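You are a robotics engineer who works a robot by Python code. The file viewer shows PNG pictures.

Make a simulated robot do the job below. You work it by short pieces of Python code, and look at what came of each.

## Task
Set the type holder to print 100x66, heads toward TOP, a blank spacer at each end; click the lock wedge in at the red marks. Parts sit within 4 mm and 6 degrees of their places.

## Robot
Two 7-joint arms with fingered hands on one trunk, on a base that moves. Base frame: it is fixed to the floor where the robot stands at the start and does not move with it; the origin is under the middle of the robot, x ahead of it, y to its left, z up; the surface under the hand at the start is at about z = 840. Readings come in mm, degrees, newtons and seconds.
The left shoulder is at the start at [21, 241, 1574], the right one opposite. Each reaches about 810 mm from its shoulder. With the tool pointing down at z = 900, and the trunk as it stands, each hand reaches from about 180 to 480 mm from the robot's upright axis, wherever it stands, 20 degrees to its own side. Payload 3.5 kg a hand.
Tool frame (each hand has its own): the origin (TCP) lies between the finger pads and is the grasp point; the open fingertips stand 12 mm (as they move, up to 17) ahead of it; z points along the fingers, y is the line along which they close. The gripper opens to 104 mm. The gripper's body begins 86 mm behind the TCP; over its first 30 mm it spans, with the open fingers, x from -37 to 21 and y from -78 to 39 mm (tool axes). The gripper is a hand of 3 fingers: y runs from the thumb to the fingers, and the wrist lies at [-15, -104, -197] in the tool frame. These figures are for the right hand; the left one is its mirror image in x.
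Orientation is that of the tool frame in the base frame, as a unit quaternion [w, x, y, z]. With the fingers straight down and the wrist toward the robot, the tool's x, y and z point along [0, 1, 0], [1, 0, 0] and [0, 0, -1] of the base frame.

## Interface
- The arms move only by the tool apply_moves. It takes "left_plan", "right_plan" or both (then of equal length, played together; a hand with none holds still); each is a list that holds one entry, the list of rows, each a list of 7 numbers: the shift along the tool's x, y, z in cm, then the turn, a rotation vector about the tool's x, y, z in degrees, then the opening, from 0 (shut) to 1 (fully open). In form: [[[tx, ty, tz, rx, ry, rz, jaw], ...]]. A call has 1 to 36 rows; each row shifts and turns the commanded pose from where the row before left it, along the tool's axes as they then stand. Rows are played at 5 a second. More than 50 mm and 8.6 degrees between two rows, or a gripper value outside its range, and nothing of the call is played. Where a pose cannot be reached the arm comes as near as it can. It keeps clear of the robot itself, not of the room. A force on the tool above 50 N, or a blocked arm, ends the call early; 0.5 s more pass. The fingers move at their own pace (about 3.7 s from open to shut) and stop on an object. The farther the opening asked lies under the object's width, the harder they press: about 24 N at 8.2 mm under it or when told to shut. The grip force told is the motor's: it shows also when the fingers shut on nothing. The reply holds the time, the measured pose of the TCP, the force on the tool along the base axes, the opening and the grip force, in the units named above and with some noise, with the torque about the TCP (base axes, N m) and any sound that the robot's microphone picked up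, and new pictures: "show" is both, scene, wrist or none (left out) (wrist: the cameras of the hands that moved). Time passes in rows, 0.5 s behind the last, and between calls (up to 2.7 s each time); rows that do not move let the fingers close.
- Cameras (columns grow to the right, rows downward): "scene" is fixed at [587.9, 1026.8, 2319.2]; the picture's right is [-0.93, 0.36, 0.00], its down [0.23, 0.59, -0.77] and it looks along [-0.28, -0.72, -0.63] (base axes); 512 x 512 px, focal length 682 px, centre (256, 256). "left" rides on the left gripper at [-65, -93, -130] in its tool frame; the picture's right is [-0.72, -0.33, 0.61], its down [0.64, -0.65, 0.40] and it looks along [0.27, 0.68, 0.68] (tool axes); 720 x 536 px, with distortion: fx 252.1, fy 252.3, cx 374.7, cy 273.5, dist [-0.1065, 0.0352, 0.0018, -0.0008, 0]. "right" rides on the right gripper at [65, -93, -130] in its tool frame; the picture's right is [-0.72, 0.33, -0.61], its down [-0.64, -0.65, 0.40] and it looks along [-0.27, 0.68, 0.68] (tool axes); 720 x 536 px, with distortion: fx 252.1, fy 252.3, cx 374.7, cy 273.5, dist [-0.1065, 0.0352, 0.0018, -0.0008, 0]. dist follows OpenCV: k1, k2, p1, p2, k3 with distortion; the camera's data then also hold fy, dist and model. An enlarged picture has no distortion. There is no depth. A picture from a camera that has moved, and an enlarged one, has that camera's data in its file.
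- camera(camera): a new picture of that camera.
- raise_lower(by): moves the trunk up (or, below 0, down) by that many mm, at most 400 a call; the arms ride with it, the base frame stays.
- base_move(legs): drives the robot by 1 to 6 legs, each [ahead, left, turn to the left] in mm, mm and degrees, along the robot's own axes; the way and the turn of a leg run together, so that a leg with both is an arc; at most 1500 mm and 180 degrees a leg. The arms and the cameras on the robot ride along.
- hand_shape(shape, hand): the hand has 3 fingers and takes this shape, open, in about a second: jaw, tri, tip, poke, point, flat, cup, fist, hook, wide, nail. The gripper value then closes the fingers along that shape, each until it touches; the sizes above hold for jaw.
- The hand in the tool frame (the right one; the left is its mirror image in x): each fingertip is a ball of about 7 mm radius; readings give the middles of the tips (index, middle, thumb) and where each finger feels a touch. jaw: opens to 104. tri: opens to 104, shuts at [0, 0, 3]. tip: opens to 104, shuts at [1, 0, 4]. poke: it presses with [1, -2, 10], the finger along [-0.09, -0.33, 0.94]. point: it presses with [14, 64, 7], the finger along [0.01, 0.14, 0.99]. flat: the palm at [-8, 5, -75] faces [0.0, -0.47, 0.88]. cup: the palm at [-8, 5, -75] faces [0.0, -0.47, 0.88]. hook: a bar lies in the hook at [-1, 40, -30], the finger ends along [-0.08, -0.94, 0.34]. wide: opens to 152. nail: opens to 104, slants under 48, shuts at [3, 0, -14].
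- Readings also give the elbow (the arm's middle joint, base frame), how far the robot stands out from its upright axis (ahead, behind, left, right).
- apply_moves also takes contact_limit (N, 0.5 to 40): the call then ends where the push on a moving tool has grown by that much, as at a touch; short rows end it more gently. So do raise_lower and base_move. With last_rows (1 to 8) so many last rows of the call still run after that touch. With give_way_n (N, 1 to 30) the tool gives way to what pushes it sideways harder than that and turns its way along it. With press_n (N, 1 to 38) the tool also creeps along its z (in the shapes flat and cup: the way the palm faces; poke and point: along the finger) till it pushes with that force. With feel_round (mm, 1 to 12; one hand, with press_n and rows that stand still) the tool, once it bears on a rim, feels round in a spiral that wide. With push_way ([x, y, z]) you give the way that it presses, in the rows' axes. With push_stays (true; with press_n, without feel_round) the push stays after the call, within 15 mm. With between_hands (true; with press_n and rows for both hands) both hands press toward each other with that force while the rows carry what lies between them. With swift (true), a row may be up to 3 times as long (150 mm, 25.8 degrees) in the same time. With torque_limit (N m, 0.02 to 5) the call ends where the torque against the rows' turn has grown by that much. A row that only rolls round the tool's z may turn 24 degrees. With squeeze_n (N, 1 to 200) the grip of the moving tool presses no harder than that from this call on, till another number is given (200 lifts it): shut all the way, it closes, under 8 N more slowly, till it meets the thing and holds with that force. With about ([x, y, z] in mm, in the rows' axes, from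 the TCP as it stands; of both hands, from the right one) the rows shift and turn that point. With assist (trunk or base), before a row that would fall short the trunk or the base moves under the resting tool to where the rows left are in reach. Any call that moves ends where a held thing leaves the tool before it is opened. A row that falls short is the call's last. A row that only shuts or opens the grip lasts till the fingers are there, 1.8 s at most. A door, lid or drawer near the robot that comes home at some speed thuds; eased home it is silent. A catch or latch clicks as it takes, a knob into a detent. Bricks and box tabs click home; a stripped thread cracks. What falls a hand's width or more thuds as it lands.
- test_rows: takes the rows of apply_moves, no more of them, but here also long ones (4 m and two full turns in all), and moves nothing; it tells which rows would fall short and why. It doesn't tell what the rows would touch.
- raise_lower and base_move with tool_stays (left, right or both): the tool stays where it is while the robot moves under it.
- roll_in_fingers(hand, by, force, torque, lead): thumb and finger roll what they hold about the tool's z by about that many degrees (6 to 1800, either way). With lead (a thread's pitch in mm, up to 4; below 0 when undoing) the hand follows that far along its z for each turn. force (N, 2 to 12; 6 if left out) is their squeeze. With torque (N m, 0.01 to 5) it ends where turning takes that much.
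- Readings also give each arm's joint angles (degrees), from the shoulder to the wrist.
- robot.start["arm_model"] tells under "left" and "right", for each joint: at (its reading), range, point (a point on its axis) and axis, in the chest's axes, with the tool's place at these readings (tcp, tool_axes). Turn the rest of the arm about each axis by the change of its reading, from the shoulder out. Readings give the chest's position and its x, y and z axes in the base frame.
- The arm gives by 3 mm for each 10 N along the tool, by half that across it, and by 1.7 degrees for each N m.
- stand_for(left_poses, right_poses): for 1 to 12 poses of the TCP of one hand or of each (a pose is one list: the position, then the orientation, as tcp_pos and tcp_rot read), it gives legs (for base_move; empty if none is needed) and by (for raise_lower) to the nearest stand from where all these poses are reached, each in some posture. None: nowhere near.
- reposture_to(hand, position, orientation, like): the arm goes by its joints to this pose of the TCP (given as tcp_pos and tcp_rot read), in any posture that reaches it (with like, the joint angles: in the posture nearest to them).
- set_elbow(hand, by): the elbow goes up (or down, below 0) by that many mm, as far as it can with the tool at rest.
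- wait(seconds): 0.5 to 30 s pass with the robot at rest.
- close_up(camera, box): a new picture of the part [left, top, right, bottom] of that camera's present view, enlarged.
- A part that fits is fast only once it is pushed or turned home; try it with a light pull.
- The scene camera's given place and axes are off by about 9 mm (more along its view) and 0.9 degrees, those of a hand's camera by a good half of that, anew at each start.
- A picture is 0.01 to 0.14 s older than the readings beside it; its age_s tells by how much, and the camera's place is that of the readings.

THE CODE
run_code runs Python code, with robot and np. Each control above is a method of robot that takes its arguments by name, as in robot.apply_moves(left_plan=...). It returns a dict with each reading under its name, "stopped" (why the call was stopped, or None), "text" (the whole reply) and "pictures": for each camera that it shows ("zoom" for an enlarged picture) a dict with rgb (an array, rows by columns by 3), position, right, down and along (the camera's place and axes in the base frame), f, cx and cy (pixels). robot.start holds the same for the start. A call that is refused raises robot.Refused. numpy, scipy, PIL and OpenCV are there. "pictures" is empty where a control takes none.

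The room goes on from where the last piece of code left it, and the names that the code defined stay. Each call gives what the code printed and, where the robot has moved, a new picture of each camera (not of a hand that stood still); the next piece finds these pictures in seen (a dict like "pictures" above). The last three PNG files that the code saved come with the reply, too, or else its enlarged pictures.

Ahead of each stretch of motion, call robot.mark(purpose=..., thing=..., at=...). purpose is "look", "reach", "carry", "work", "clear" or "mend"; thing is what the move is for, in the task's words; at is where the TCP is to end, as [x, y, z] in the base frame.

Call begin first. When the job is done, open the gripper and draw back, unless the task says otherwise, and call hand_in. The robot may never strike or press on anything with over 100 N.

Request:
begin()

```text
The code runs in /workdir/runs/start0.
clock: 0.0
left_tcp_pos: [281.4, -33.2, 1097.1]
left_tcp_rot: [-0.001, 0.706, 0.708, 0.0]
left_wrist_force: [-0.2, -0.1, -0.3]
left_moment: [-0.01, 0.03, -0.02]
left_opening: 103.7
left_gripper_force: 0.0
left_shape: jaw
left_fingertips: [[-5.6, 58.8, 2.4], [10.7, 59.1, 3.7], [-0.3, -59.3, 2.5]]
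left_joint angles: [4.0, 3.4, -63.5, 101.4, -28.0, -83.3, 63.3]
left_elbow: [54.1, 234.4, 1274.7]
right_tcp_pos: [376.6, -375.3, 1167.4]
right_tcp_rot: [0.0, 0.707, 0.708, 0.0]
right_wrist_force: [-0.1, 1.3, -0.4]
right_moment: [-0.03, -0.01, -0.04]
right_opening: 103.5
right_gripper_force: 0.1
right_shape: jaw
right_fingertips: [[5.9, 57.1, 3.7], [-11.6, 59.5, 4.2], [-0.3, -59.0, 2.6]]
right_joint angles: [-1.2, 70.6, -28.9, 115.1, 29.4, -45.2, 50.3]
right_elbow: [44.1, -521.4, 1460.8]
trunk travel left (down, up): [-668.0, 86.0]
robot x, y, heading: [0.3, -1.8, -0.2]
stands out: [453.0, 240.0, 306.0, 594.0]
chest position: [0.5, -0.6, 1574.4]
chest axes: [[1.0, 0.0, -0.0016], [0.0, 1.0, 0.0], [0.0016, 0.0, 1.0]]
at 0 s; pictures: scene, right, left
```

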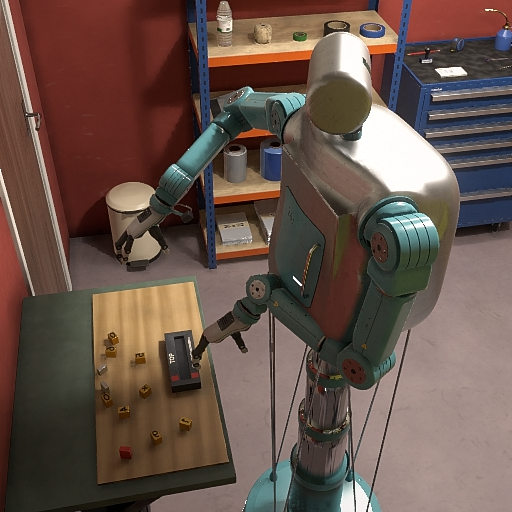

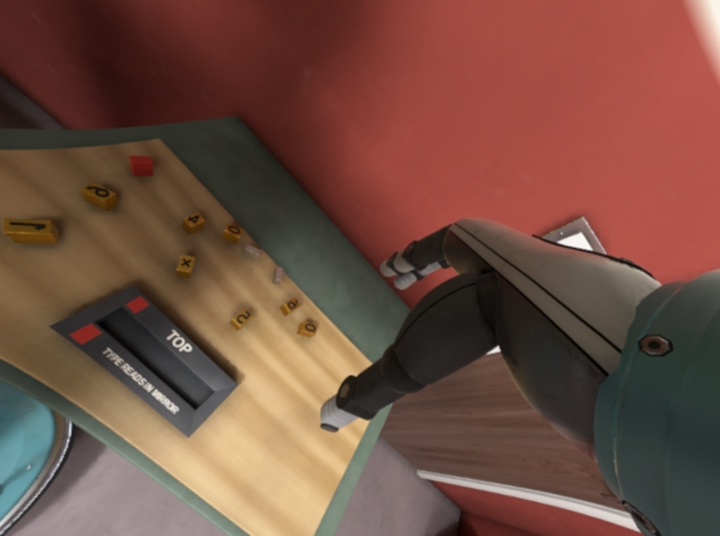

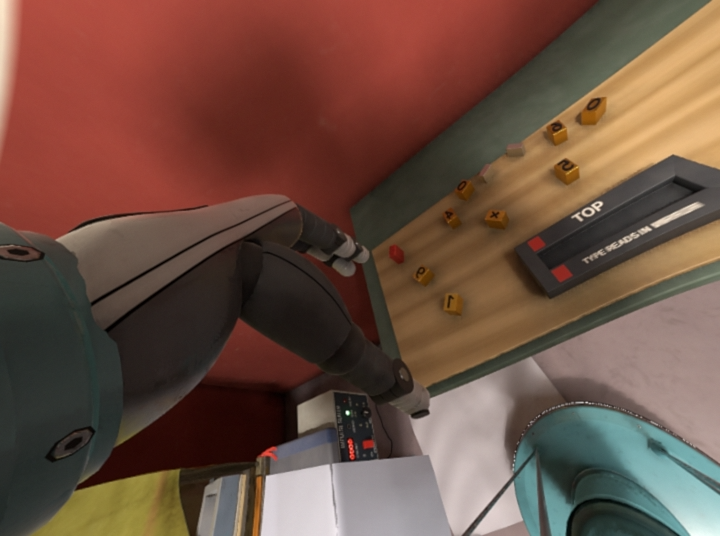

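```python
import numpy as np, cv2
from PIL import Image
S=robot.start
print(S.keys())
for k,v in S['pictures'].items():
    print(k,{a:(b if a!='rgb' else b.shape) for a,b in v.items()})
print(S['arm_model'])
r=robot.close_up(camera='scene',box=[80,310,240,470])
z=r['pictures']['zoom']; print({a:(b if a!='rgb' else b.shape) for a,b in z.items()})
print(r['text'])
```

```text
dict_keys(['stopped', 'text', 'clock', 'left_tcp_pos', 'left_tcp_rot', 'left_wrist_force', 'left_moment', 'left_opening', 'left_gripper_force', 'left_shape', 'left_fingertips', 'left_joint angles', 'left_elbow', 'right_tcp_pos', 'right_tcp_rot', 'right_wrist_force', 'right_moment', 'right_opening', 'right_gripper_force', 'right_shape', 'right_fingertips', 'right_joint angles', 'right_elbow', 'trunk travel left (down, up)', 'robot x, y, heading', 'stands out', 'chest position', 'chest axes', 'pictures', 'arm_model'])
scene {'position': array([ 587.9, 1026.8, 2319.2]), 'right': array([-0.9339,  0.3575,  0.    ]), 'down': array([ 0.2261,  0.5907, -0.7746]), 'along': array([-0.2769, -0.7234, -0.6325]), 'f': 682.1, 'cx': 256.0, 'cy': 256.0, 'age_s': 0.104, 'rgb': (512, 512, 3)}
right {'position': array([ 283.1, -311.8, 1298.5]), 'right': array([ 0.3265, -0.7198,  0.6126]), 'down': array([-0.6531, -0.6403, -0.4043]), 'along': array([ 0.6833, -0.2681, -0.6792]), 'f': 252.1, 'cx': 374.7, 'cy': 273.5, 'fy': 252.3, 'dist': array([-0.1065,  0.0352,  0.0018, -0.0008,  0.    ]), 'model': 'radial', 'age_s': 0.026, 'rgb': (536, 720, 3)}
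left {'position': array([ 189.6,  -97.1, 1226. ]), 'right': array([-0.3255, -0.7185, -0.6147]), 'down': array([-0.6523,  0.6412, -0.4041]), 'along': array([ 0.6845,  0.2694, -0.6774]), 'f': 252.1, 'cx': 374.7, 'cy': 273.5, 'fy': 252.3, 'dist': array([-0.1065,  0.0352,  0.0018, -0.0008,  0.    ]), 'model': 'radial', 'age_s': 0.041, 'rgb': (536, 720, 3)}
{'left': {'at': [4.04, 3.42, -63.53, 101.45, -27.97, -83.35, 63.31], 'range': [[-66.0, 170.0], [-23.0, 147.0], [-147.0, 147.0], [2.0, 144.0], [-164.0, 164.0], [-115.0, 115.0], [-172.0, 172.0]], 'point': [[20.0, 173.5, 0.0], [20.0, 240.5, 0.0], [26.3, 245.9, -90.1], [54.1, 232.8, -300.9], [96.5, 150.3, -313.4], [177.1, -17.7, -280.1], [210.2, -17.7, -324.0]], 'axis': [[0.0, -1.0, 0.0], [0.9975, 0.0, 0.0704], [-0.0703, -0.0597, 0.9957], [-0.8911, -0.4449, -0.0895], [-0.4255, 0.8877, -0.1761], [-0.713, -0.4487, -0.5388], [-0.6028, -0.0001, 0.7979]], 'slides': [False, False, False, False, False, False, False], 'tcp': [281.7, -32.7, -477.2], 'tool_axes': [[0.0003, 1.0, 0.0004], [1.0, -0.0003, 0.0013], [0.0013, 0.0004, -1.0]]}, 'right': {'at': [-1.21, 70.63, -28.94, 115.13, 29.39, -45.17, 50.26], 'range': [[-66.0, 170.0], [-23.0, 147.0], [-147.0, 147.0], [2.0, 144.0], [-164.0, 164.0], [-115.0, 115.0], [-172.0, 172.0]], 'point': [[20.0, -173.5, 0.0], [20.0, -240.5, 0.0], [19.4, -325.9, -30.0], [42.7, -520.4, -113.6], [123.2, -494.4, -153.8], [272.0, -391.0, -208.6], [305.2, -391.0, -252.5]], 'axis': [[0.0, -1.0, 0.0], [-0.9998, 0.0, 0.0211], [-0.007, -0.9434, -0.3316], [0.5013, -0.2902, 0.8152], [0.7864, 0.5459, -0.2892], [0.6139, -0.6386, 0.464], [0.6031, 0.0002, -0.7977]], 'slides': [False, False, False, False, False, False, False], 'tcp': [376.8, -375.9, -405.7], 'tool_axes': [[-0.0009, 1.0, -0.0004], [1.0, 0.0009, 0.0016], [0.0016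, -0.0004, -1.0]]}}
{'position': array([ 587.9, 1026.8, 2319.2]), 'right': array([-0.9339,  0.3575,  0.    ]), 'down': array([ 0.2261,  0.5907, -0.7746]), 'along': array([-0.2769, -0.7234, -0.6325]), 'f': 2182.9, 'cx': 563.2, 'cy': -172.8, 'age_s': 0.104, 'rgb': (512, 512, 3)}
3.20 times; it has an f, cx and cy of its own
at 0 s; pictures: 002_zoom.png
```

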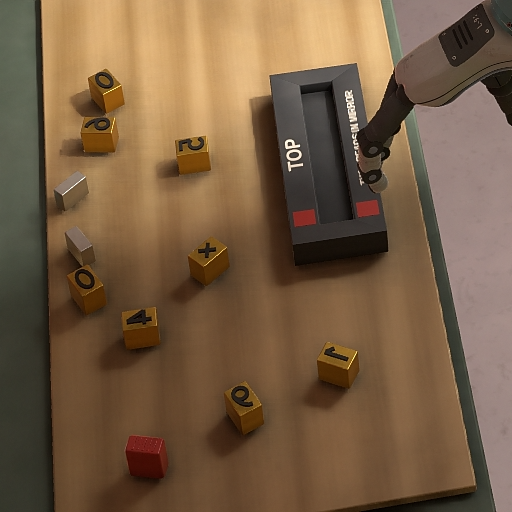

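```python
Z={}
def cu(name,cam,box):
    r=robot.close_up(camera=cam,box=box)
    Z[name]=r['pictures']['zoom']
    return Z[name]
cu('s1','scene',[85,322,170,407])
cu('s2','scene',[85,385,170,470])
cu('s3','scene',[140,320,225,405])
cu('s4','scene',[125,385,210,470])
def save(name,img,sc=1):
    im=Image.fromarray(np.asarray(img).astype(np.uint8))
    if sc!=1: im=im.resize((int(im.width*sc),int(im.height*sc)),Image.LANCZOS)
    im.save(name)
save('a.png',Z['s1']['rgb'],2);save('b.png',Z['s2']['rgb'],2);save('c.png',Z['s3']['rgb'],2)
```

```text
at 0 s; pictures: a.png, b.png, c.png
```

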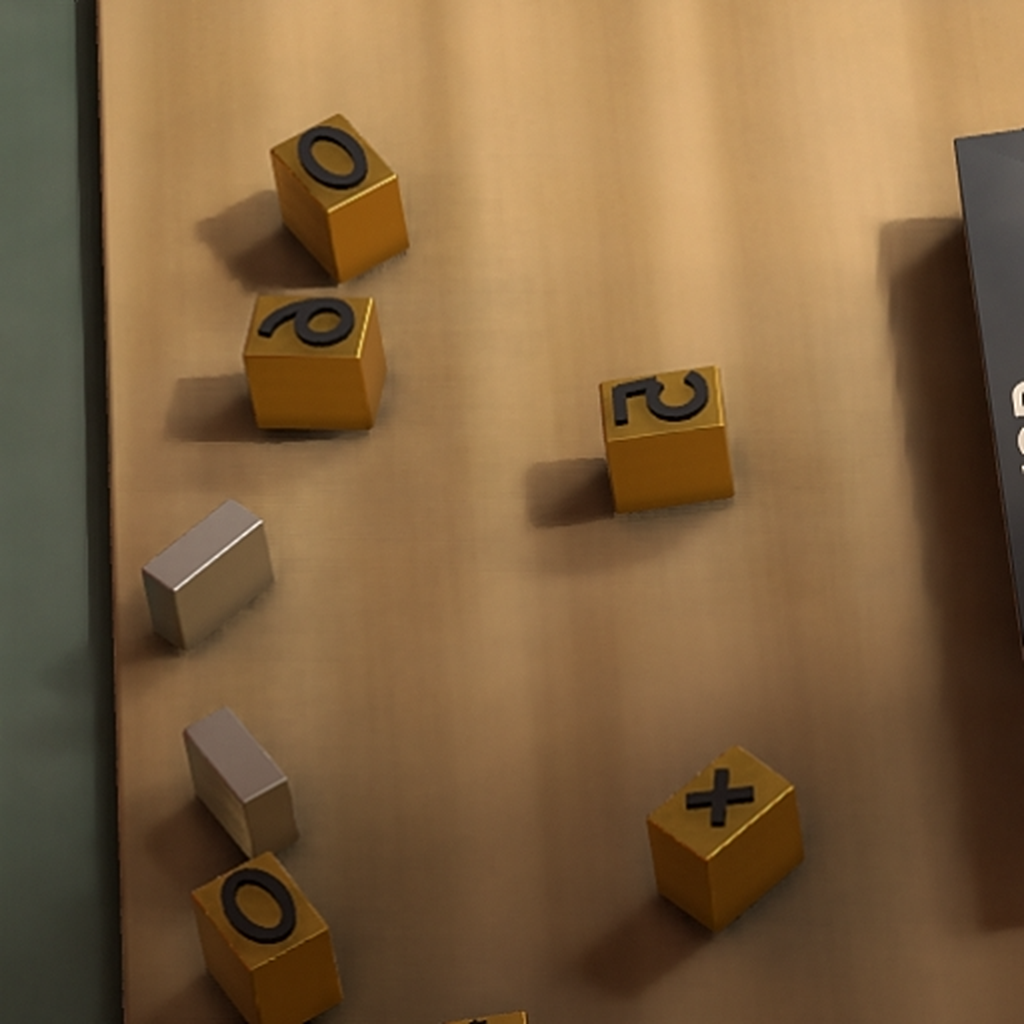

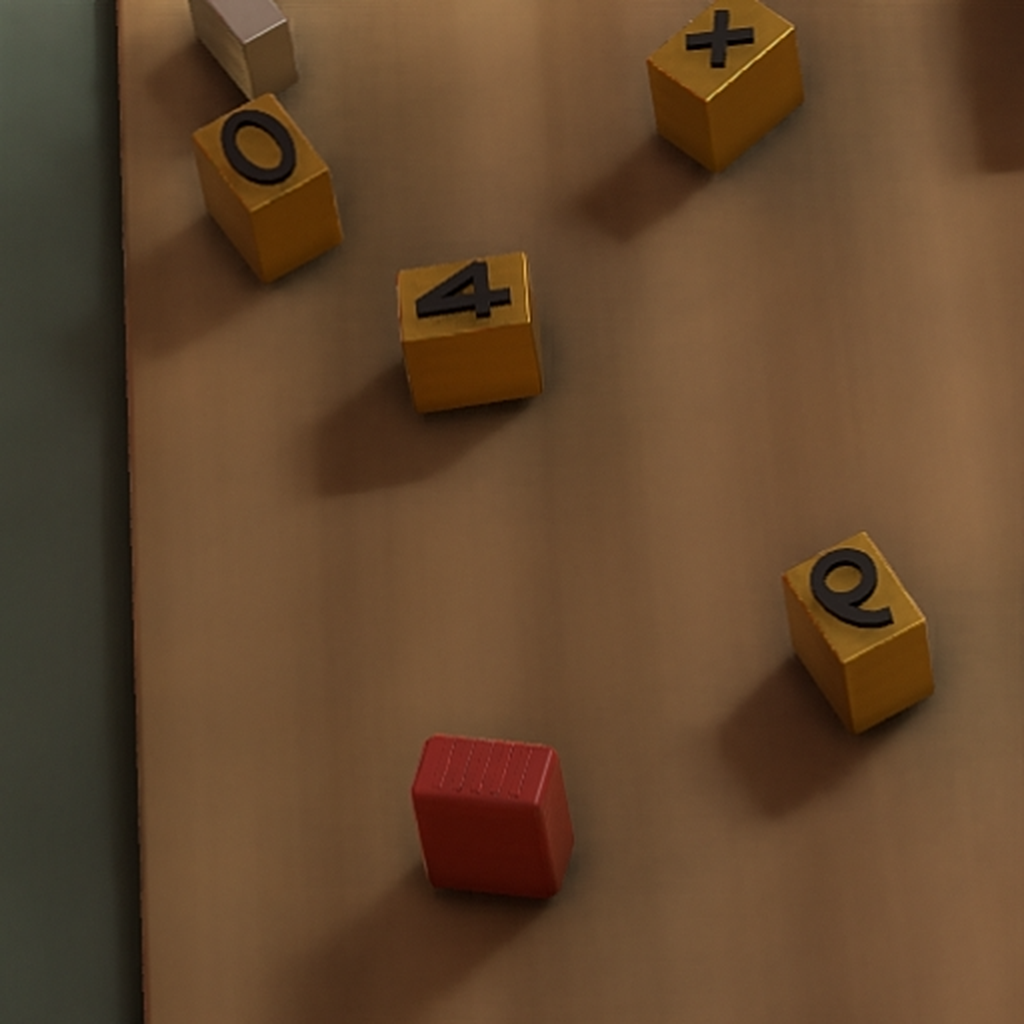

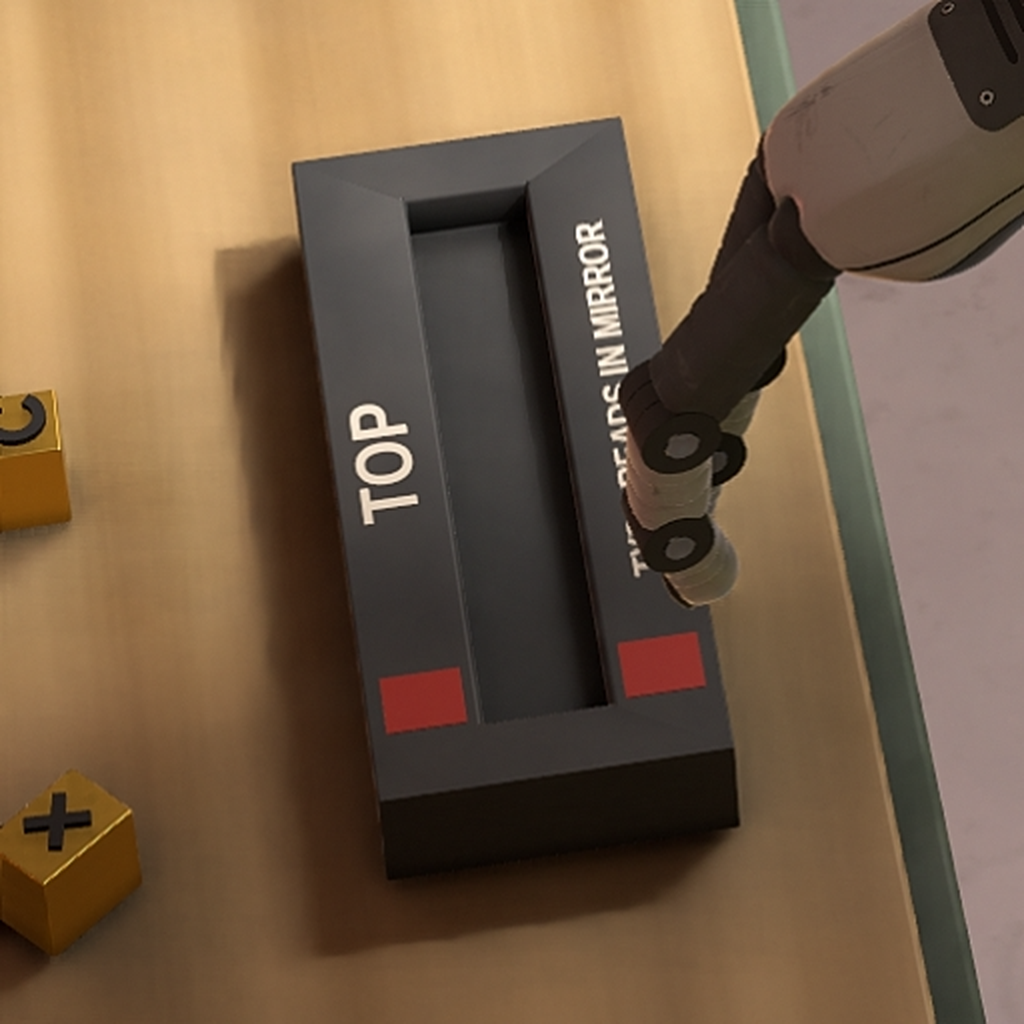

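```python
cu('l1','left',[500,130,720,310])
cu('l2','left',[375,160,535,320])
cu('l3','left',[480,75,620,215])
cu('r1','right',[40,260,240,440])
cu('r2','right',[165,195,325,355])
cu('r3','right',[0,135,170,305])
for k in ['l1','l2','l3','r1','r2','r3']: print(k,{a:(b if a!='rgb' else b.shape) for a,b in Z[k].items()})
save('a.png',Z['l1']['rgb'],1.5);save('b.png',Z['l2']['rgb'],1.5);save('c.png',Z['l3']['rgb'],1.5)
```

```text
l1 {'position': array([ 189.6,  -97.1, 1226. ]), 'right': array([-0.3255, -0.7185, -0.6147]), 'down': array([-0.6523,  0.6412, -0.4041]), 'along': array([ 0.6845,  0.2694, -0.6774]), 'f': 694.1, 'cx': -327.4, 'cy': 432.9, 'age_s': 0.041, 'rgb': (540, 720, 3)}
l2 {'position': array([ 189.6,  -97.1, 1226. ]), 'right': array([-0.3255, -0.7185, -0.6147]), 'down': array([-0.6523,  0.6412, -0.4041]), 'along': array([ 0.6845,  0.2694, -0.6774]), 'f': 804.3, 'cx': 87.3, 'cy': 385.8, 'age_s': 0.041, 'rgb': (540, 720, 3)}
l3 {'position': array([ 189.6,  -97.1, 1226. ]), 'right': array([-0.3255, -0.7185, -0.6147]), 'down': array([-0.6523,  0.6412, -0.4041]), 'along': array([ 0.6845,  0.2694, -0.6774]), 'f': 866.8, 'cx': -286.7, 'cy': 746.3, 'age_s': 0.041, 'rgb': (540, 720, 3)}
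r1 {'position': array([ 283.1, -311.8, 1298.5]), 'right': array([ 0.3265, -0.7198,  0.6126]), 'down': array([-0.6531, -0.6403, -0.4043]), 'along': array([ 0.6833, -0.2681, -0.6792]), 'f': 698.9, 'cx': 1049.5, 'cy': 42.7, 'age_s': 0.026, 'rgb': (540, 720, 3)}
r2 {'position': array([ 283.1, -311.8, 1298.5]), 'right': array([ 0.3265, -0.7198,  0.6126]), 'down': array([-0.6531, -0.6403, -0.4043]), 'along': array([ 0.6833, -0.2681, -0.6792]), 'f': 795.4, 'cx': 792.9, 'cy': 266.6, 'age_s': 0.026, 'rgb': (540, 720, 3)}
r3 {'position': array([ 283.1, -311.8, 1298.5]), 'right': array([ 0.3265, -0.7198,  0.6126]), 'down': array([-0.6531, -0.6403, -0.4043]), 'along': array([ 0.6833, -0.2681, -0.6792]), 'f': 740.2, 'cx': 1253.4, 'cy': 441.9, 'age_s': 0.026, 'rgb': (540, 720, 3)}
at 0 s; pictures: a.png, b.png, c.png
```

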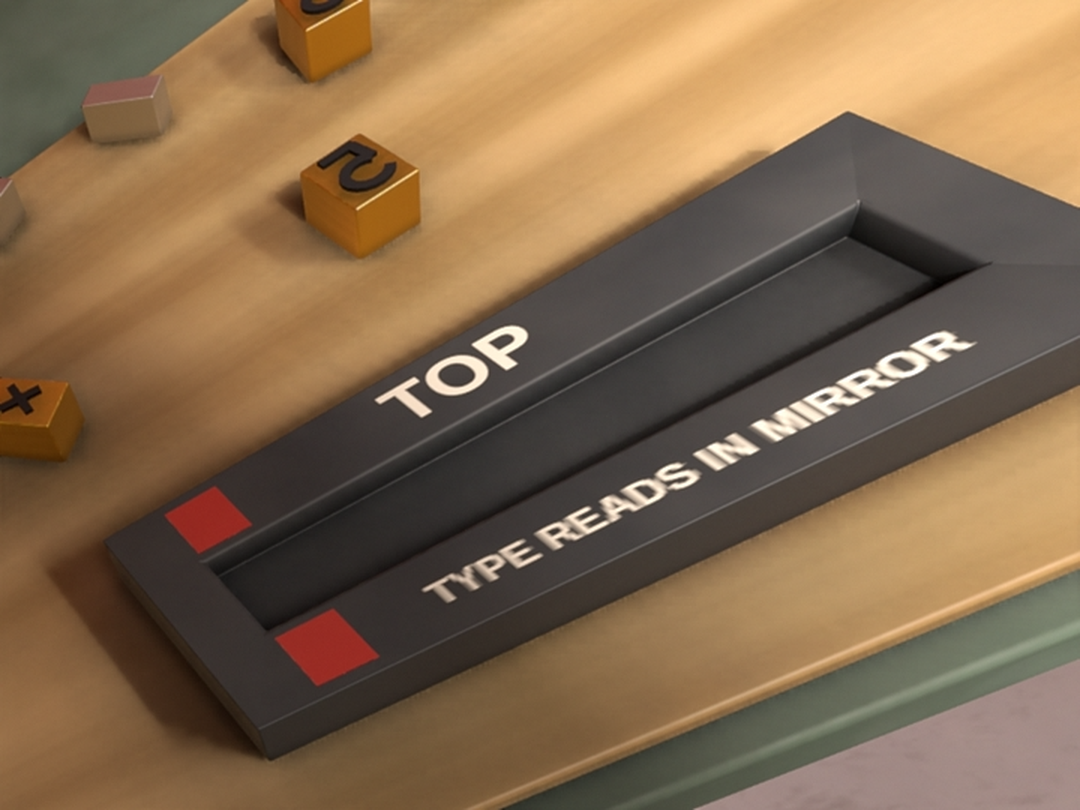

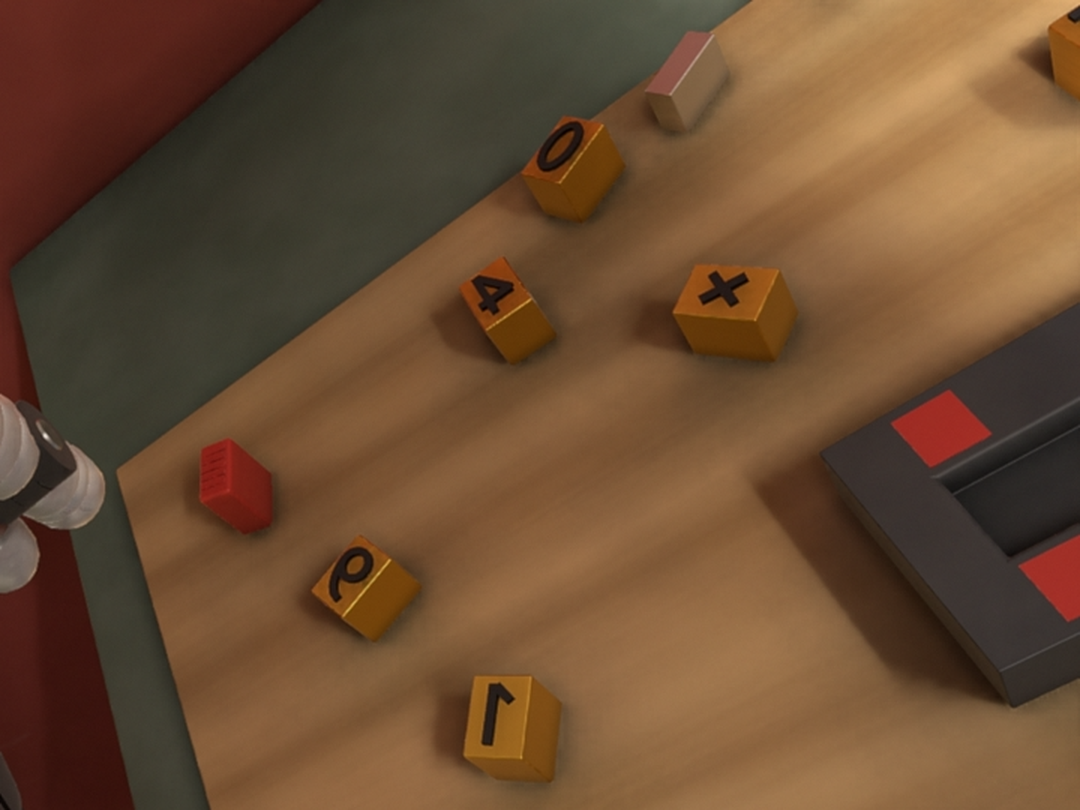

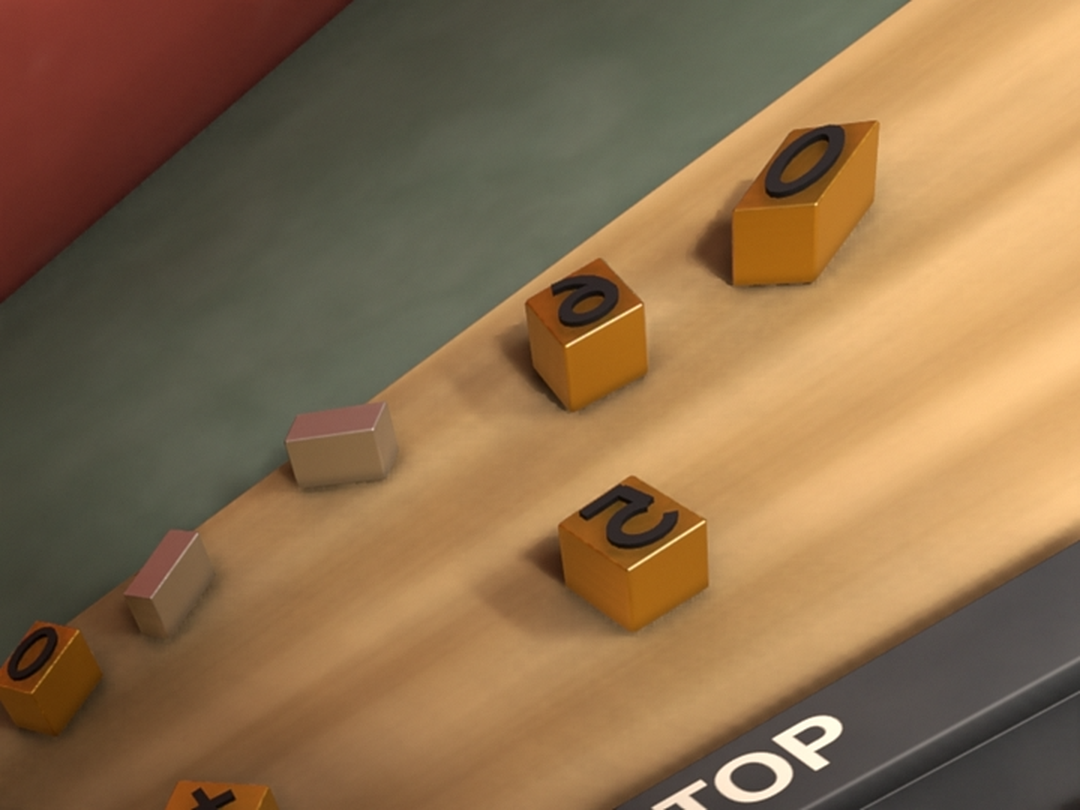

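```python
save('a.png',Z['r1']['rgb'],1.5);save('b.png',Z['r2']['rgb'],1.5);save('c.png',Z['s4']['rgb'],2)
```

```text
at 0 s; pictures: a.png, b.png, c.png
```

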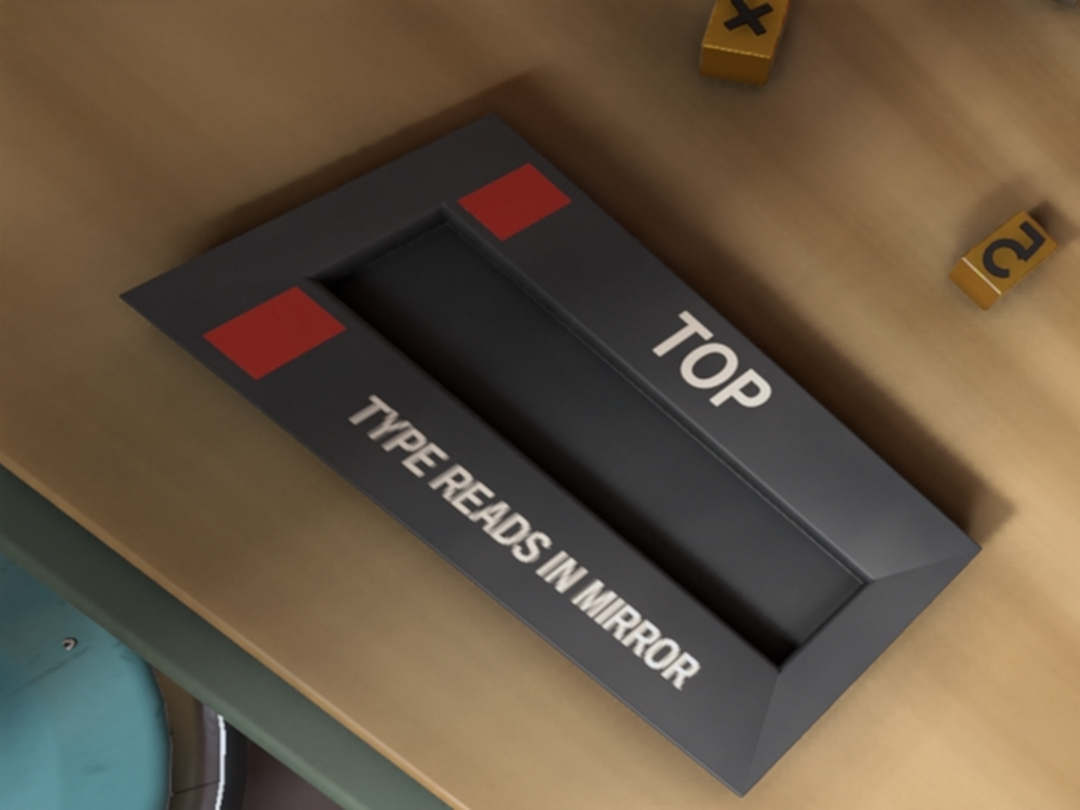

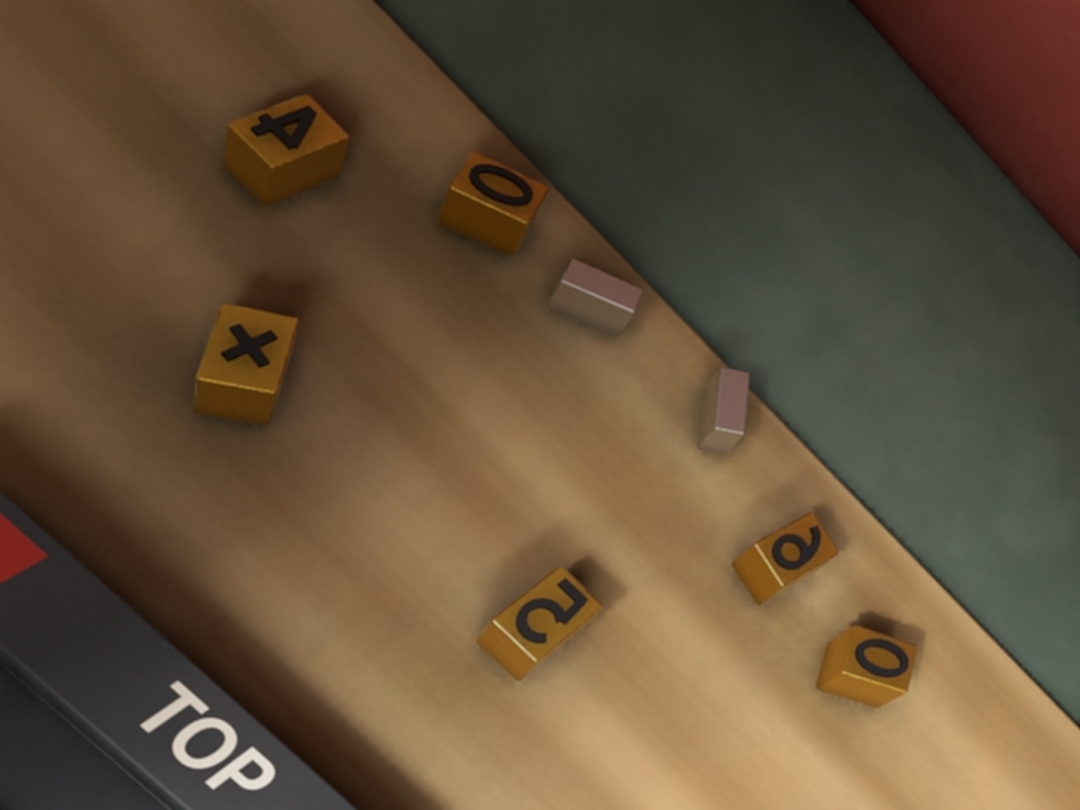

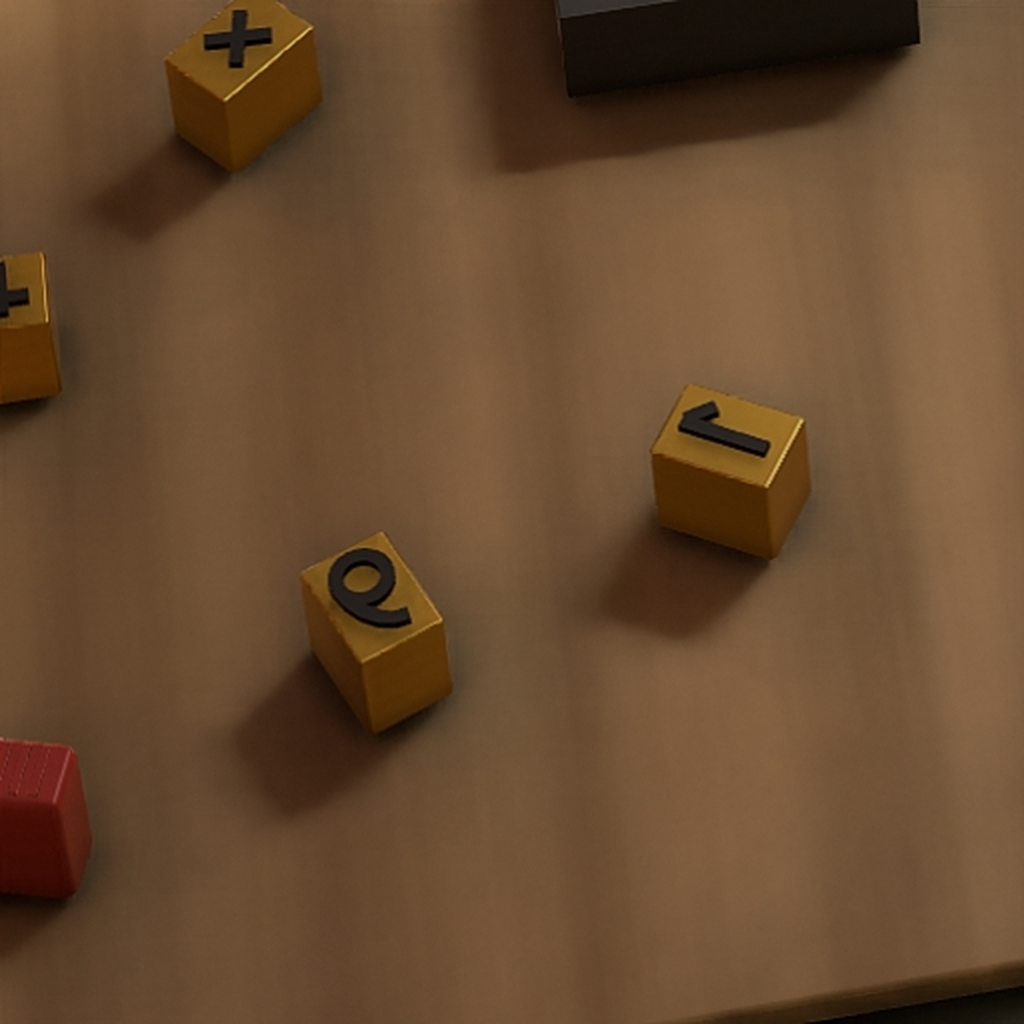

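```python
from scipy.spatial.transform import Rotation as Rot
from scipy.optimize import least_squares
CAL={'scene':np.zeros(6),'left':np.zeros(6),'right':np.zeros(6)}
for k in Z: Z[k]['cam']={'s':'scene','l':'left','r':'right'}[k[0]]
def campose(p,cal=None):
    cal=CAL[p['cam']] if cal is None else cal
    R=np.stack([p['right'],p['down'],p['along']],1)
    u,_,vt=np.linalg.svd(R); R=u@vt
    return np.array(p['position'])+R@cal[:3], R@Rot.from_rotvec(np.radians(cal[3:6])).as_matrix()
def proj(p,X,cal=None):
    c,R=campose(p,cal); X=np.atleast_2d(X); q=(X-c)@R
    x=q[:,0]/q[:,2]; y=q[:,1]/q[:,2]
    if 'dist' in p and p['dist'] is not None:
        k1,k2,p1,p2,k3=p['dist']; r2=x*x+y*y; d=1+k1*r2+k2*r2*r2
        x,y=x*d+2*p1*x*y+p2*(r2+2*x*x), y*d+p1*(r2+2*y*y)+2*p2*x*y
    return np.stack([p['f']*x+p['cx'],p.get('fy',p['f'])*y+p['cy']],1)
def ray(p,uv,cal=None):
    c,R=campose(p,cal)
    if 'dist' in p:
        K=np.array([[p['f'],0,p['cx']],[0,p['fy'],p['cy']],[0,0,1]])
        x,y=cv2.undistortPointsIter(np.array([[uv]],float),K,np.array(p['dist']),None,None,(3,100,1e-9))[0,0]
    else: x,y=(uv[0]-p['cx'])/p['f'],(uv[1]-p['cy'])/p['f']
    d=R@np.array([x,y,1]); return c,d/np.linalg.norm(d)
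def onz(p,uv,z,cal=None):
    c,d=ray(p,uv,cal); return c+d*(z-c[2])/d[2]
obs=[]
def add(pic,sc,**kw):
    for n,uv in kw.items(): obs.append((pic,n,np.array(uv)/sc))
add('s3',2,A=(293,163),B=(621,118),C=(734,748),D=(380,800),Cb=(739,825),Db=(388,879),a=(404,200),b=(529,182),m1=(379,678),m2=(460,667),m3=(467,721),m4=(386,733),n1=(618,643),n2=(698,632),n3=(707,686),n4=(626,697))
add('l1',1.5,A=(848,111),D=(104,542),C=(261,727),Cb=(271,759),a=(859,201),b=(992,263),d=(204,562),c=(268,631),m1=(217,486),m2=(251,524),m3=(198,553),m4=(165,515),n1=(333,609),n2=(378,656),n3=(320,686),n4=(276,638))
add('r1',1.5,D=(493,112),C=(120,296),B=(742,797),A=(982,547),d=(444,205),c=(305,276),b=(779,671),a=(871,581),m1=(571,202),m2=(503,240),m3=(458,202),m4=(529,163),n1=(347,328),n2=(256,380),n3=(204,337),n4=(298,287))
# 5
add('s1',2,f1=(600,383),f2=(719,366),f3=(724,423),f4=(606,439),f3b=(734,495),f4b=(616,512))
add('l3',1.5,f1=(632,476),f2=(707,519),f3=(629,570),f4=(558,525),f3b=(635,630))
add('r2',1.5,f3=(494,621),f2=(537,662),f1=(602,605),f4=(562,567))
# x
add('s1',2,x1=(647,818),x2=(737,746),x3=(795,785),x4=(708,860),x4b=(716,931))
add('l2',1.5,x4=(673,313),x1=(694,265),x2=(779,268),x3=(757,320))
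add('r2',1.5,x4=(220,304),x1=(298,317),x2=(277,393),x3=(197,377))
# 6a
add('s1',2,s1=(257,295),s2=(374,297),s3=(361,357),s4=(245,356))
add('l3',1.5,s1=(601,258),s2=(644,304),s3=(566,346),s4=(526,302),s3b=(573,410))
add('r2',1.5,s3=(755,544),s2=(783,586),s1=(837,553),s4=(813,512))
# 1
add('s4',2,o1=(688,384),o2=(805,419),o3=(767,487),o4=(651,452),o3b=(773,558))
add('l2',1.5,o1=(531,676),o2=(524,758),o3=(464,756),o4=(472,675))
names=sorted({o[1] for o in obs if sum(q[1]==o[1] for q in obs)>1})
def tri(os):
    A=np.zeros((3,3));b=np.zeros(3)
    for pic,n,uv in os:
        c,d=ray(Z[pic],uv); M=np.eye(3)-np.outer(d,d); A+=M;b+=M@c
    return np.linalg.solve(A,b)
X0=np.array([tri([o for o in obs if o[1]==n]) for n in names])
cams=['scene','left','right']
def res(v):
    cal={c:v[6*i:6*i+6] for i,c in enumerate(cams)}; X=v[18:].reshape(-1,3); r=[]
    for pic,n,uv in obs:
        if n in names: r+=list((proj(Z[pic],X[names.index(n)],cal[Z[pic]['cam']])[0]-uv)/0.8)
    r+=list(cal['scene']/np.array([5,5,9,.5,.5,.5]))+list(cal['left']/np.array([3,3,3,.3,.3,.3]))+list(cal['right']/np.array([3,3,3,.3,.3,.3]))
    tops=[X[names.index(n),2] for n in names if n[0] in 'fxso' and len(n)==2]
    r+=list((np.array(tops)-np.mean(tops))/0.5)
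    return np.array(r)
sol=least_squares(res,np.r_[np.zeros(18),X0.ravel()],loss='soft_l1')
np.set_printoptions(precision=2,suppress=True,linewidth=160)
print(sol.x[:18].reshape(3,6), np.sqrt(np.mean(sol.fun**2)))
P=dict(zip(names,sol.x[18:].reshape(-1,3)))
for n,x0 in zip(names,X0): print(n,P[n],x0)
for i,c in enumerate(cams): CAL[c]=sol.x[6*i:6*i+6]
```

```text
[[-10.06   0.36   0.94  -0.4   -0.09  -0.33]
 [  3.36   4.54   0.55  -0.1   -0.15  -0.19]
 [  1.95  -2.2   -2.19   0.04  -0.02   0.04]] 0.5826545798899838
A [ 353.02 -366.07  876.78] [ 345.35 -359.52  898.92]
B [ 274.37 -353.24  876.27] [ 268.08 -350.29  897.88]
C [ 306.5  -155.95  876.34] [ 301.52 -158.59  890.73]
Cb [ 306.81 -156.02  849.2 ] [ 299.07 -151.01  876.48]
D [ 385.09 -168.45  876.75] [ 377.52 -170.85  892.28]
a [ 331.05 -344.02  877.71] [ 324.36 -339.02  898.57]
b [ 301.33 -339.77  877.  ] [ 295.83 -334.8   897.62]
c [ 327.69 -177.34  878.58] [ 328.17 -179.52  882.98]
d [ 358.02 -182.17  876.55] [ 357.93 -184.33  881.6 ]
f1 [ 450.84 -320.67  874.38] [ 440.08 -317.42  894.09]
f2 [ 423.93 -316.55  874.58] [ 413.95 -313.23  894.55]
f3 [ 426.97 -297.96  874.59] [ 417.05 -295.63  894.04]
f3b [ 427.03 -297.95  850.03] [ 414.36 -287.34  878.39]
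f4 [ 453.82 -302.1   874.53] [ 442.94 -299.85  893.9 ]
m1 [ 375.81 -202.42  877.16] [ 368.41 -203.75  893.65]
m2 [ 358.25 -199.2   877.18] [ 351.32 -200.55  893.55]
m3 [ 360.84 -183.35  877.15] [ 353.97 -185.3   893.  ]
m4 [ 378.71 -186.27  877.23] [ 371.28 -188.15  893.27]
n1 [ 322.63 -193.4   877.02] [ 316.83 -194.85  892.88]
n2 [ 304.62 -190.37  876.97] [ 299.4  -191.94  892.35]
n3 [ 307.1  -174.9   876.44] [ 301.9  -176.91  891.44]
n4 [ 325.26 -177.82  876.74] [ 319.49 -179.78  892.14]
o1 [385.62 -64.02 874.41] [376.35 -64.94 894.47]
o2 [364.75 -46.98 874.13] [356.29 -48.42 893.51]
o3 [377.32 -32.29 874.55] [368.66 -34.29 893.54]
o4 [398.16 -49.35 874.89] [388.73 -50.86 894.6 ]
s1 [ 520.45 -376.08  874.49] [ 507.15 -370.81  894.47]
s2 [ 495.15 -366.    874.63] [ 482.61 -361.01  894.98]
s3 [ 502.03 -348.27  874.8 ] [ 489.43 -344.14  894.69]
s4 [ 527.4  -358.11  874.5 ] [ 514.2  -354.05  893.85]
x1 [ 470.62 -189.5   874.71] [ 460.46 -191.6   890.85]
x2 [ 447.3  -203.64  874.33] [ 437.57 -205.14  890.78]
x3 [ 437.21 -187.05  874.78] [ 428.03 -189.1   891.05]
x4 [ 460.22 -173.24  874.68] [ 450.52 -175.9   890.46]
at 0 s; pictures: none, as the robot has not moved
```

```python
def rect(pic,sc,pts,z):
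    Q=np.array([onz(Z[pic],np.array(p)/sc,z) for p in pts])
    e1=(Q[1]-Q[0]+Q[2]-Q[3])/2; e2=(Q[3]-Q[0]+Q[2]-Q[1])/2
    return Q.mean(0),np.linalg.norm(e1),np.degrees(np.arctan2(e1[1],e1[0])),np.linalg.norm(e2),np.degrees(np.arctan2(e2[1],e2[0]))
def height(pic,sc,top,bot,zb=849.7):
    B=onz(Z[pic],np.array(bot)/sc,zb); hs=np.arange(-40,40,.05)
    uv=proj(Z[pic],B+np.outer(hs,[0,0,1])); return hs[np.argmin(np.linalg.norm(uv-np.array(top)/sc,axis=1))]
print('h sp',height('s1',2,(174,589),(184,649)),height('s1',2,(243,798),(252,858)),'type',height('s1',2,(330,209),(341,282)),'wedge',height('s2',2,(540,802),(553,897)))
print('0a',rect('s1',2,[(271,150),(339,114),(398,175),(330,209)],874.5))
print('0b',rect('s2',2,[(192,132),(271,93),(329,167),(252,208)],874.5))
print('4',rect('s2',2,[(398,271),(526,252),(531,320),(404,338)],874.5))
print('6b',rect('s4',2,[(301,574),(382,532),(443,619),(361,661)],874.5))
print('sp1',rect('s1',2,[(142,569),(232,499),(264,519),(174,589)],869.7))
print('sp2',rect('s1',2,[(183,728),(227,707),(288,779),(243,798)],869.7))
print('w',rect('s2',2,[(428,735),(558,745),(541,803),(412,792)],879))
a=P['a']; 
hs=np.arange(-30,0,.05)
for pic,sc,uv in [('l1',1.5,(847,236)),('s3',2,(411,236))]:
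    u=proj(Z[pic],a+np.outer(hs,[0,0,1])); d=np.linalg.norm(u-np.array(uv)/sc,axis=1); print('depth',hs[d.argmin()],d.min())
print('board edge',[onz({**S['pictures']['scene'],'cam':'scene'},uv,849.7) for uv in [(93,293),(194,281),(228,461),(98,484)]])
print('table edge',[onz({**S['pictures']['scene'],'cam':'scene'},uv,840) for uv in [(24,297),(195,276),(235,475)]])
AM=S['arm_model']
def fk(hand,q,full=False):
    m=AM[hand]; R=np.eye(3); t=np.zeros(3); pts=[]
    for i in range(7):
        p=np.array(m['point'][i]); a=np.array(m['axis'][i]); a=a/np.linalg.norm(a)
        pts.append(R@p+t)
        Ri=Rot.from_rotvec(a*np.radians(q[i]-m['at'][i])).as_matrix()
        t=R@(p-Ri@p)+t; R=R@Ri
    T=np.array(m['tool_axes']).T
    if full: return R@np.array(m['tcp'])+t,R@T,np.array(pts)
    return R@np.array(m['tcp'])+t,R@T
R0=np.array([[0,1,0],[1,0,0],[0,0,-1.]])
def Ryaw(yaw): return Rot.from_euler('z',yaw,degrees=True).as_matrix()@R0
def quat(R):
    x,y,z,w=Rot.from_matrix(R).as_quat(); return [float(w),float(x),float(y),float(z)]
def Rq(q): return Rot.from_quat([q[1],q[2],q[3],q[0]]).as_matrix()
```

```text
h sp 20.69999999999655 20.649999999996552 type 25.299999999996288 wedge 32.94999999999585
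0a (array([ 494.96, -413.16,  874.5 ]), np.float64(18.613119533669092), np.float64(-161.90211675419718), np.float64(26.409107324686556), np.float64(110.63388105431285))
0b (array([ 555.66, -194.7 ,  874.5 ]), np.float64(18.883916893732085), np.float64(-164.7539314270184), np.float64(26.406378208939376), np.float64(107.88470651665008))
4 (array([ 522.08, -140.03,  874.5 ]), np.float64(27.29694852878492), np.float64(169.89970056614732), np.float64(18.411565002278575), np.float64(81.48806316658421))
6b (array([462.54, -34.83, 874.5 ]), np.float64(19.020153584198088), np.float64(-167.14180890569494), np.float64(26.38953887186017), np.float64(104.22637631395867))
sp1 (array([ 547.4 , -308.35,  869.7 ]), np.float64(27.21752948392515), np.float64(-149.4955385093091), np.float64(10.354176342545639), np.float64(123.7865759997533))
sp2 (array([ 552.38, -244.47,  869.7 ]), np.float64(10.706440504742227), np.float64(-168.0369590482703), np.float64(26.56604783391462), np.float64(109.3357137796397))
w (array([543.95, -17.  , 879.  ]), np.float64(26.952498032204108), np.float64(154.1206051440162), np.float64(13.816845737691883), np.float64(63.740528186363335))
depth -12.849999999999756 0.4766623092011376
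depth -12.849999999999756 0.8840331544173514
board edge [array([ 514.55, -642.8 ,  849.7 ]), array([ 198.87, -585.92,  849.7 ]), array([312.37,  85.93, 849.7 ]), array([625.38,  36.53, 849.7 ])]
table edge [array([ 721.56, -711.37,  840.  ]), array([ 186.09, -619.03,  840.  ]), array([307.2 , 123.08, 840.  ])]
at 0 s; pictures: none, as the robot has not moved
```

```python
def ik(hand,pos,R,q0,chest=np.array([0,0,1574.]),w=0.02):
    m=AM[hand]; rg=np.array(m['range']); mid=rg.mean(1); hw=(rg[:,1]-rg[:,0])/2
    def f(q):
        p,Rr=fk(hand,q)
        return np.r_[(p+chest-pos),np.degrees(Rot.from_matrix(Rr@R.T).as_rotvec())*3,((q-mid)/hw)**3*1.0]
    s=least_squares(f,np.clip(q0,rg[:,0]+1,rg[:,1]-1),bounds=(rg[:,0],rg[:,1]))
    return s.x,np.linalg.norm(s.fun[:6]),np.min(hw-abs(s.x-mid))
G={'sp1':(547,-308,31),'1':(381,-48,-39),'0a':(495,-413,109),'0a-':(495,-413,-71),'0b':(556,-195,106),'0b-':(556,-195,-74),'x':(454,-188,31),'6a':(511,-362,-21),'6b':(462,-35,104),'sp2':(552,-244,106),'sp2-':(552,-244,-74),'w':(544,-17,-26),'p0':(317,-336,-9),'p1':(342,-188,-9)}
q0=np.array(S['right_joint angles'])
for dz in [-200,-260,-320]:
    print(dz)
    for k,(x,y,a) in G.items():
        q,e,m=ik('right',np.array([x,y,865.]),Ryaw(a),q0,np.array([0,0,1574.+dz]))
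        print('  ',k,q.round(0),round(e,1),round(m), (fk('right',q,True)[2][3]+[0,0,1574+dz]).round(0))
ps=[[x,y,865]+quat(Ryaw(a)) for k,(x,y,a) in G.items() if not k.endswith('-')]
print(robot.stand_for(right_poses=ps))
```

```text
-200
   sp1 [ 37.  27. -34.  44.  69. -42. -45.] 0.0 42 [ 207. -362. 1168.]
   1 [ 16.  -1. -54.  80. -25. -92.  91.] 0.0 22 [ 118. -213. 1089.]
   0a [ 58.  29. -83.  11. -60.  74.  41.] 50.6 9 [ 257. -360. 1228.]
   0a- [ 27.  18. -17.  59. -14. -74.  83.] 0.0 41 [ 175. -326. 1128.]
   0b [  57.    8.  -50.   11.   86.  -66. -119.] 48.7 9 [ 283. -260. 1225.]
   0b- [ 53. -10. -34.  11. -17. -68. 109.] 11.6 9 [ 268. -171. 1214.]
   x [ 25.  35. -51.  84.  38. -40.   7.] 0.0 58 [ 145. -395. 1145.]
   6a [ 27.  37. -43.  70.  15. -49.  56.] 0.0 60 [ 153. -405. 1157.]
   6b [  54.   -6.  -54.   12.   86.  -66. -105.] 0.8 10 [ 269. -187. 1211.]
   sp2 [  58.   13.  -60.   11.   97.  -67. -123.] 49.7 9 [ 281. -283. 1226.]
   sp2- [ 54.  -5. -49.  12.   0. -67. 107.] 2.9 10 [ 272. -194. 1212.]
   w [ 52. -20. -73.  12.   8. -51.  88.] 1.4 3 [ 240. -110. 1211.]
   p0 [ -1.  61. -48. 111.  -2. -48.  80.] 0.0 33 [  35. -495. 1210.]
   p1 [ -1.  31. -43. 109. -11. -67.  63.] 0.0 35 [  37. -378. 1105.]
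-260
   sp1 [ 38.  36. -41.  61.  67. -46. -28.] 0.0 59 [ 194. -403. 1127.]
   1 [ 12.  -4. -46.  92. -32. -99.  79.] 0.0 16 [ 100. -196. 1025.]
   0a [ 63.  30. -77.  11. -67.  83.  44.] 34.2 9 [ 268. -366. 1193.]
   0a- [ 24.  13.  -3.  73. -22. -83.  70.] 0.0 32 [ 167. -306. 1057.]
   0b [  62.    9.  -50.   11.   86.  -75. -116.] 31.5 9 [ 296. -263. 1191.]
   0b- [ 58.   1. -74.  34.  24. -86. 114.] 0.0 24 [ 281. -221. 1162.]
   x [ 30.  41. -54.  95.  39. -47.  15.] 0.0 49 [ 154. -423. 1113.]
   6a [ 33.  46. -51.  83.  22. -57.  61.] 0.0 58 [ 157. -441. 1133.]
   6b [ 53.  10. -66.  47.  90. -67. -82.] 0.0 33 [ 269. -265. 1143.]
   sp2 [  62.   13.  -51.   11.   88.  -77. -120.] 32.7 9 [ 293. -287. 1191.]
   sp2- [ 56.  11. -72.  45.  24. -87. 113.] 0.0 28 [ 275. -272. 1153.]
   w [ 55.  -5. -79.  47.  16. -72.  90.] 0.0 18 [ 266. -184. 1146.]
   p0 [  2.  70. -49. 123.   4. -54.  82.] 0.0 21 [  44. -517. 1192.]
   p1 [ -3.  30. -36. 121.  -8. -77.  55.] 0.0 23 [  31. -376. 1043.]
-320
   sp1 [ 43.  44. -48.  72.  69. -50. -18.] 0.0 65 [ 194. -434. 1098.]
   1 [  11.   -9.  -42.  101.  -38. -105.   68.] 0.0 10 [  96. -172.  969.]
   0a [  67.   30.  -58.   11.   94.  -94. -133.] 21.3 9 [ 277. -371. 1160.]
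   0a- [ 26.   7.   7.  82. -29. -90.  57.] 0.0 25 [ 177. -278.  998.]
   0b [  68.    8.  -44.   11.   80.  -84. -112.] 18.0 9 [ 306. -265. 1158.]
   0b- [ 69.  10. -91.  52.  44. -93. 122.] 0.0 22 [ 302. -263. 1145.]
   x [ 38.  47. -59. 104.  43. -53.  22.] 0.0 40 [ 170. -446. 1089.]
   6a [ 43.  53. -60.  92.  30. -62.  65.] 0.0 52 [ 166. -468. 1117.]
   6b [ 58.  15. -69.  61.  93. -69. -71.] 0.0 38 [ 278. -295. 1105.]
   sp2 [  68.   13.  -44.   11.   81.  -86. -116.] 19.4 9 [ 303. -289. 1159.]
   sp2- [ 69.  18. -91.  59.  44. -92. 121.] 0.0 23 [ 295. -308. 1147.]
   w [ 62.  -0. -84.  60.  25. -81.  93.] 0.0 23 [ 288. -211. 1116.]
   p0 [  8.  79. -50. 133.  12. -59.  83.] 0.0 11 [  49. -532. 1177.]
   p1 [ 26.  47. -64. 131.   6. -88.  79.] 0.0 13 [ 128. -444. 1058.]
{'stopped': None, 'text': 'legs: [[75.0, -225.0, 0.0], [0.0, 0.0, 60.0]]\nby: -200.0', 'legs': [[75.0, -225.0, 0.0], [0.0, 0.0, 60.0]], 'by': -200.0, 'pictures': {}}
at 0 s; pictures: scene
```

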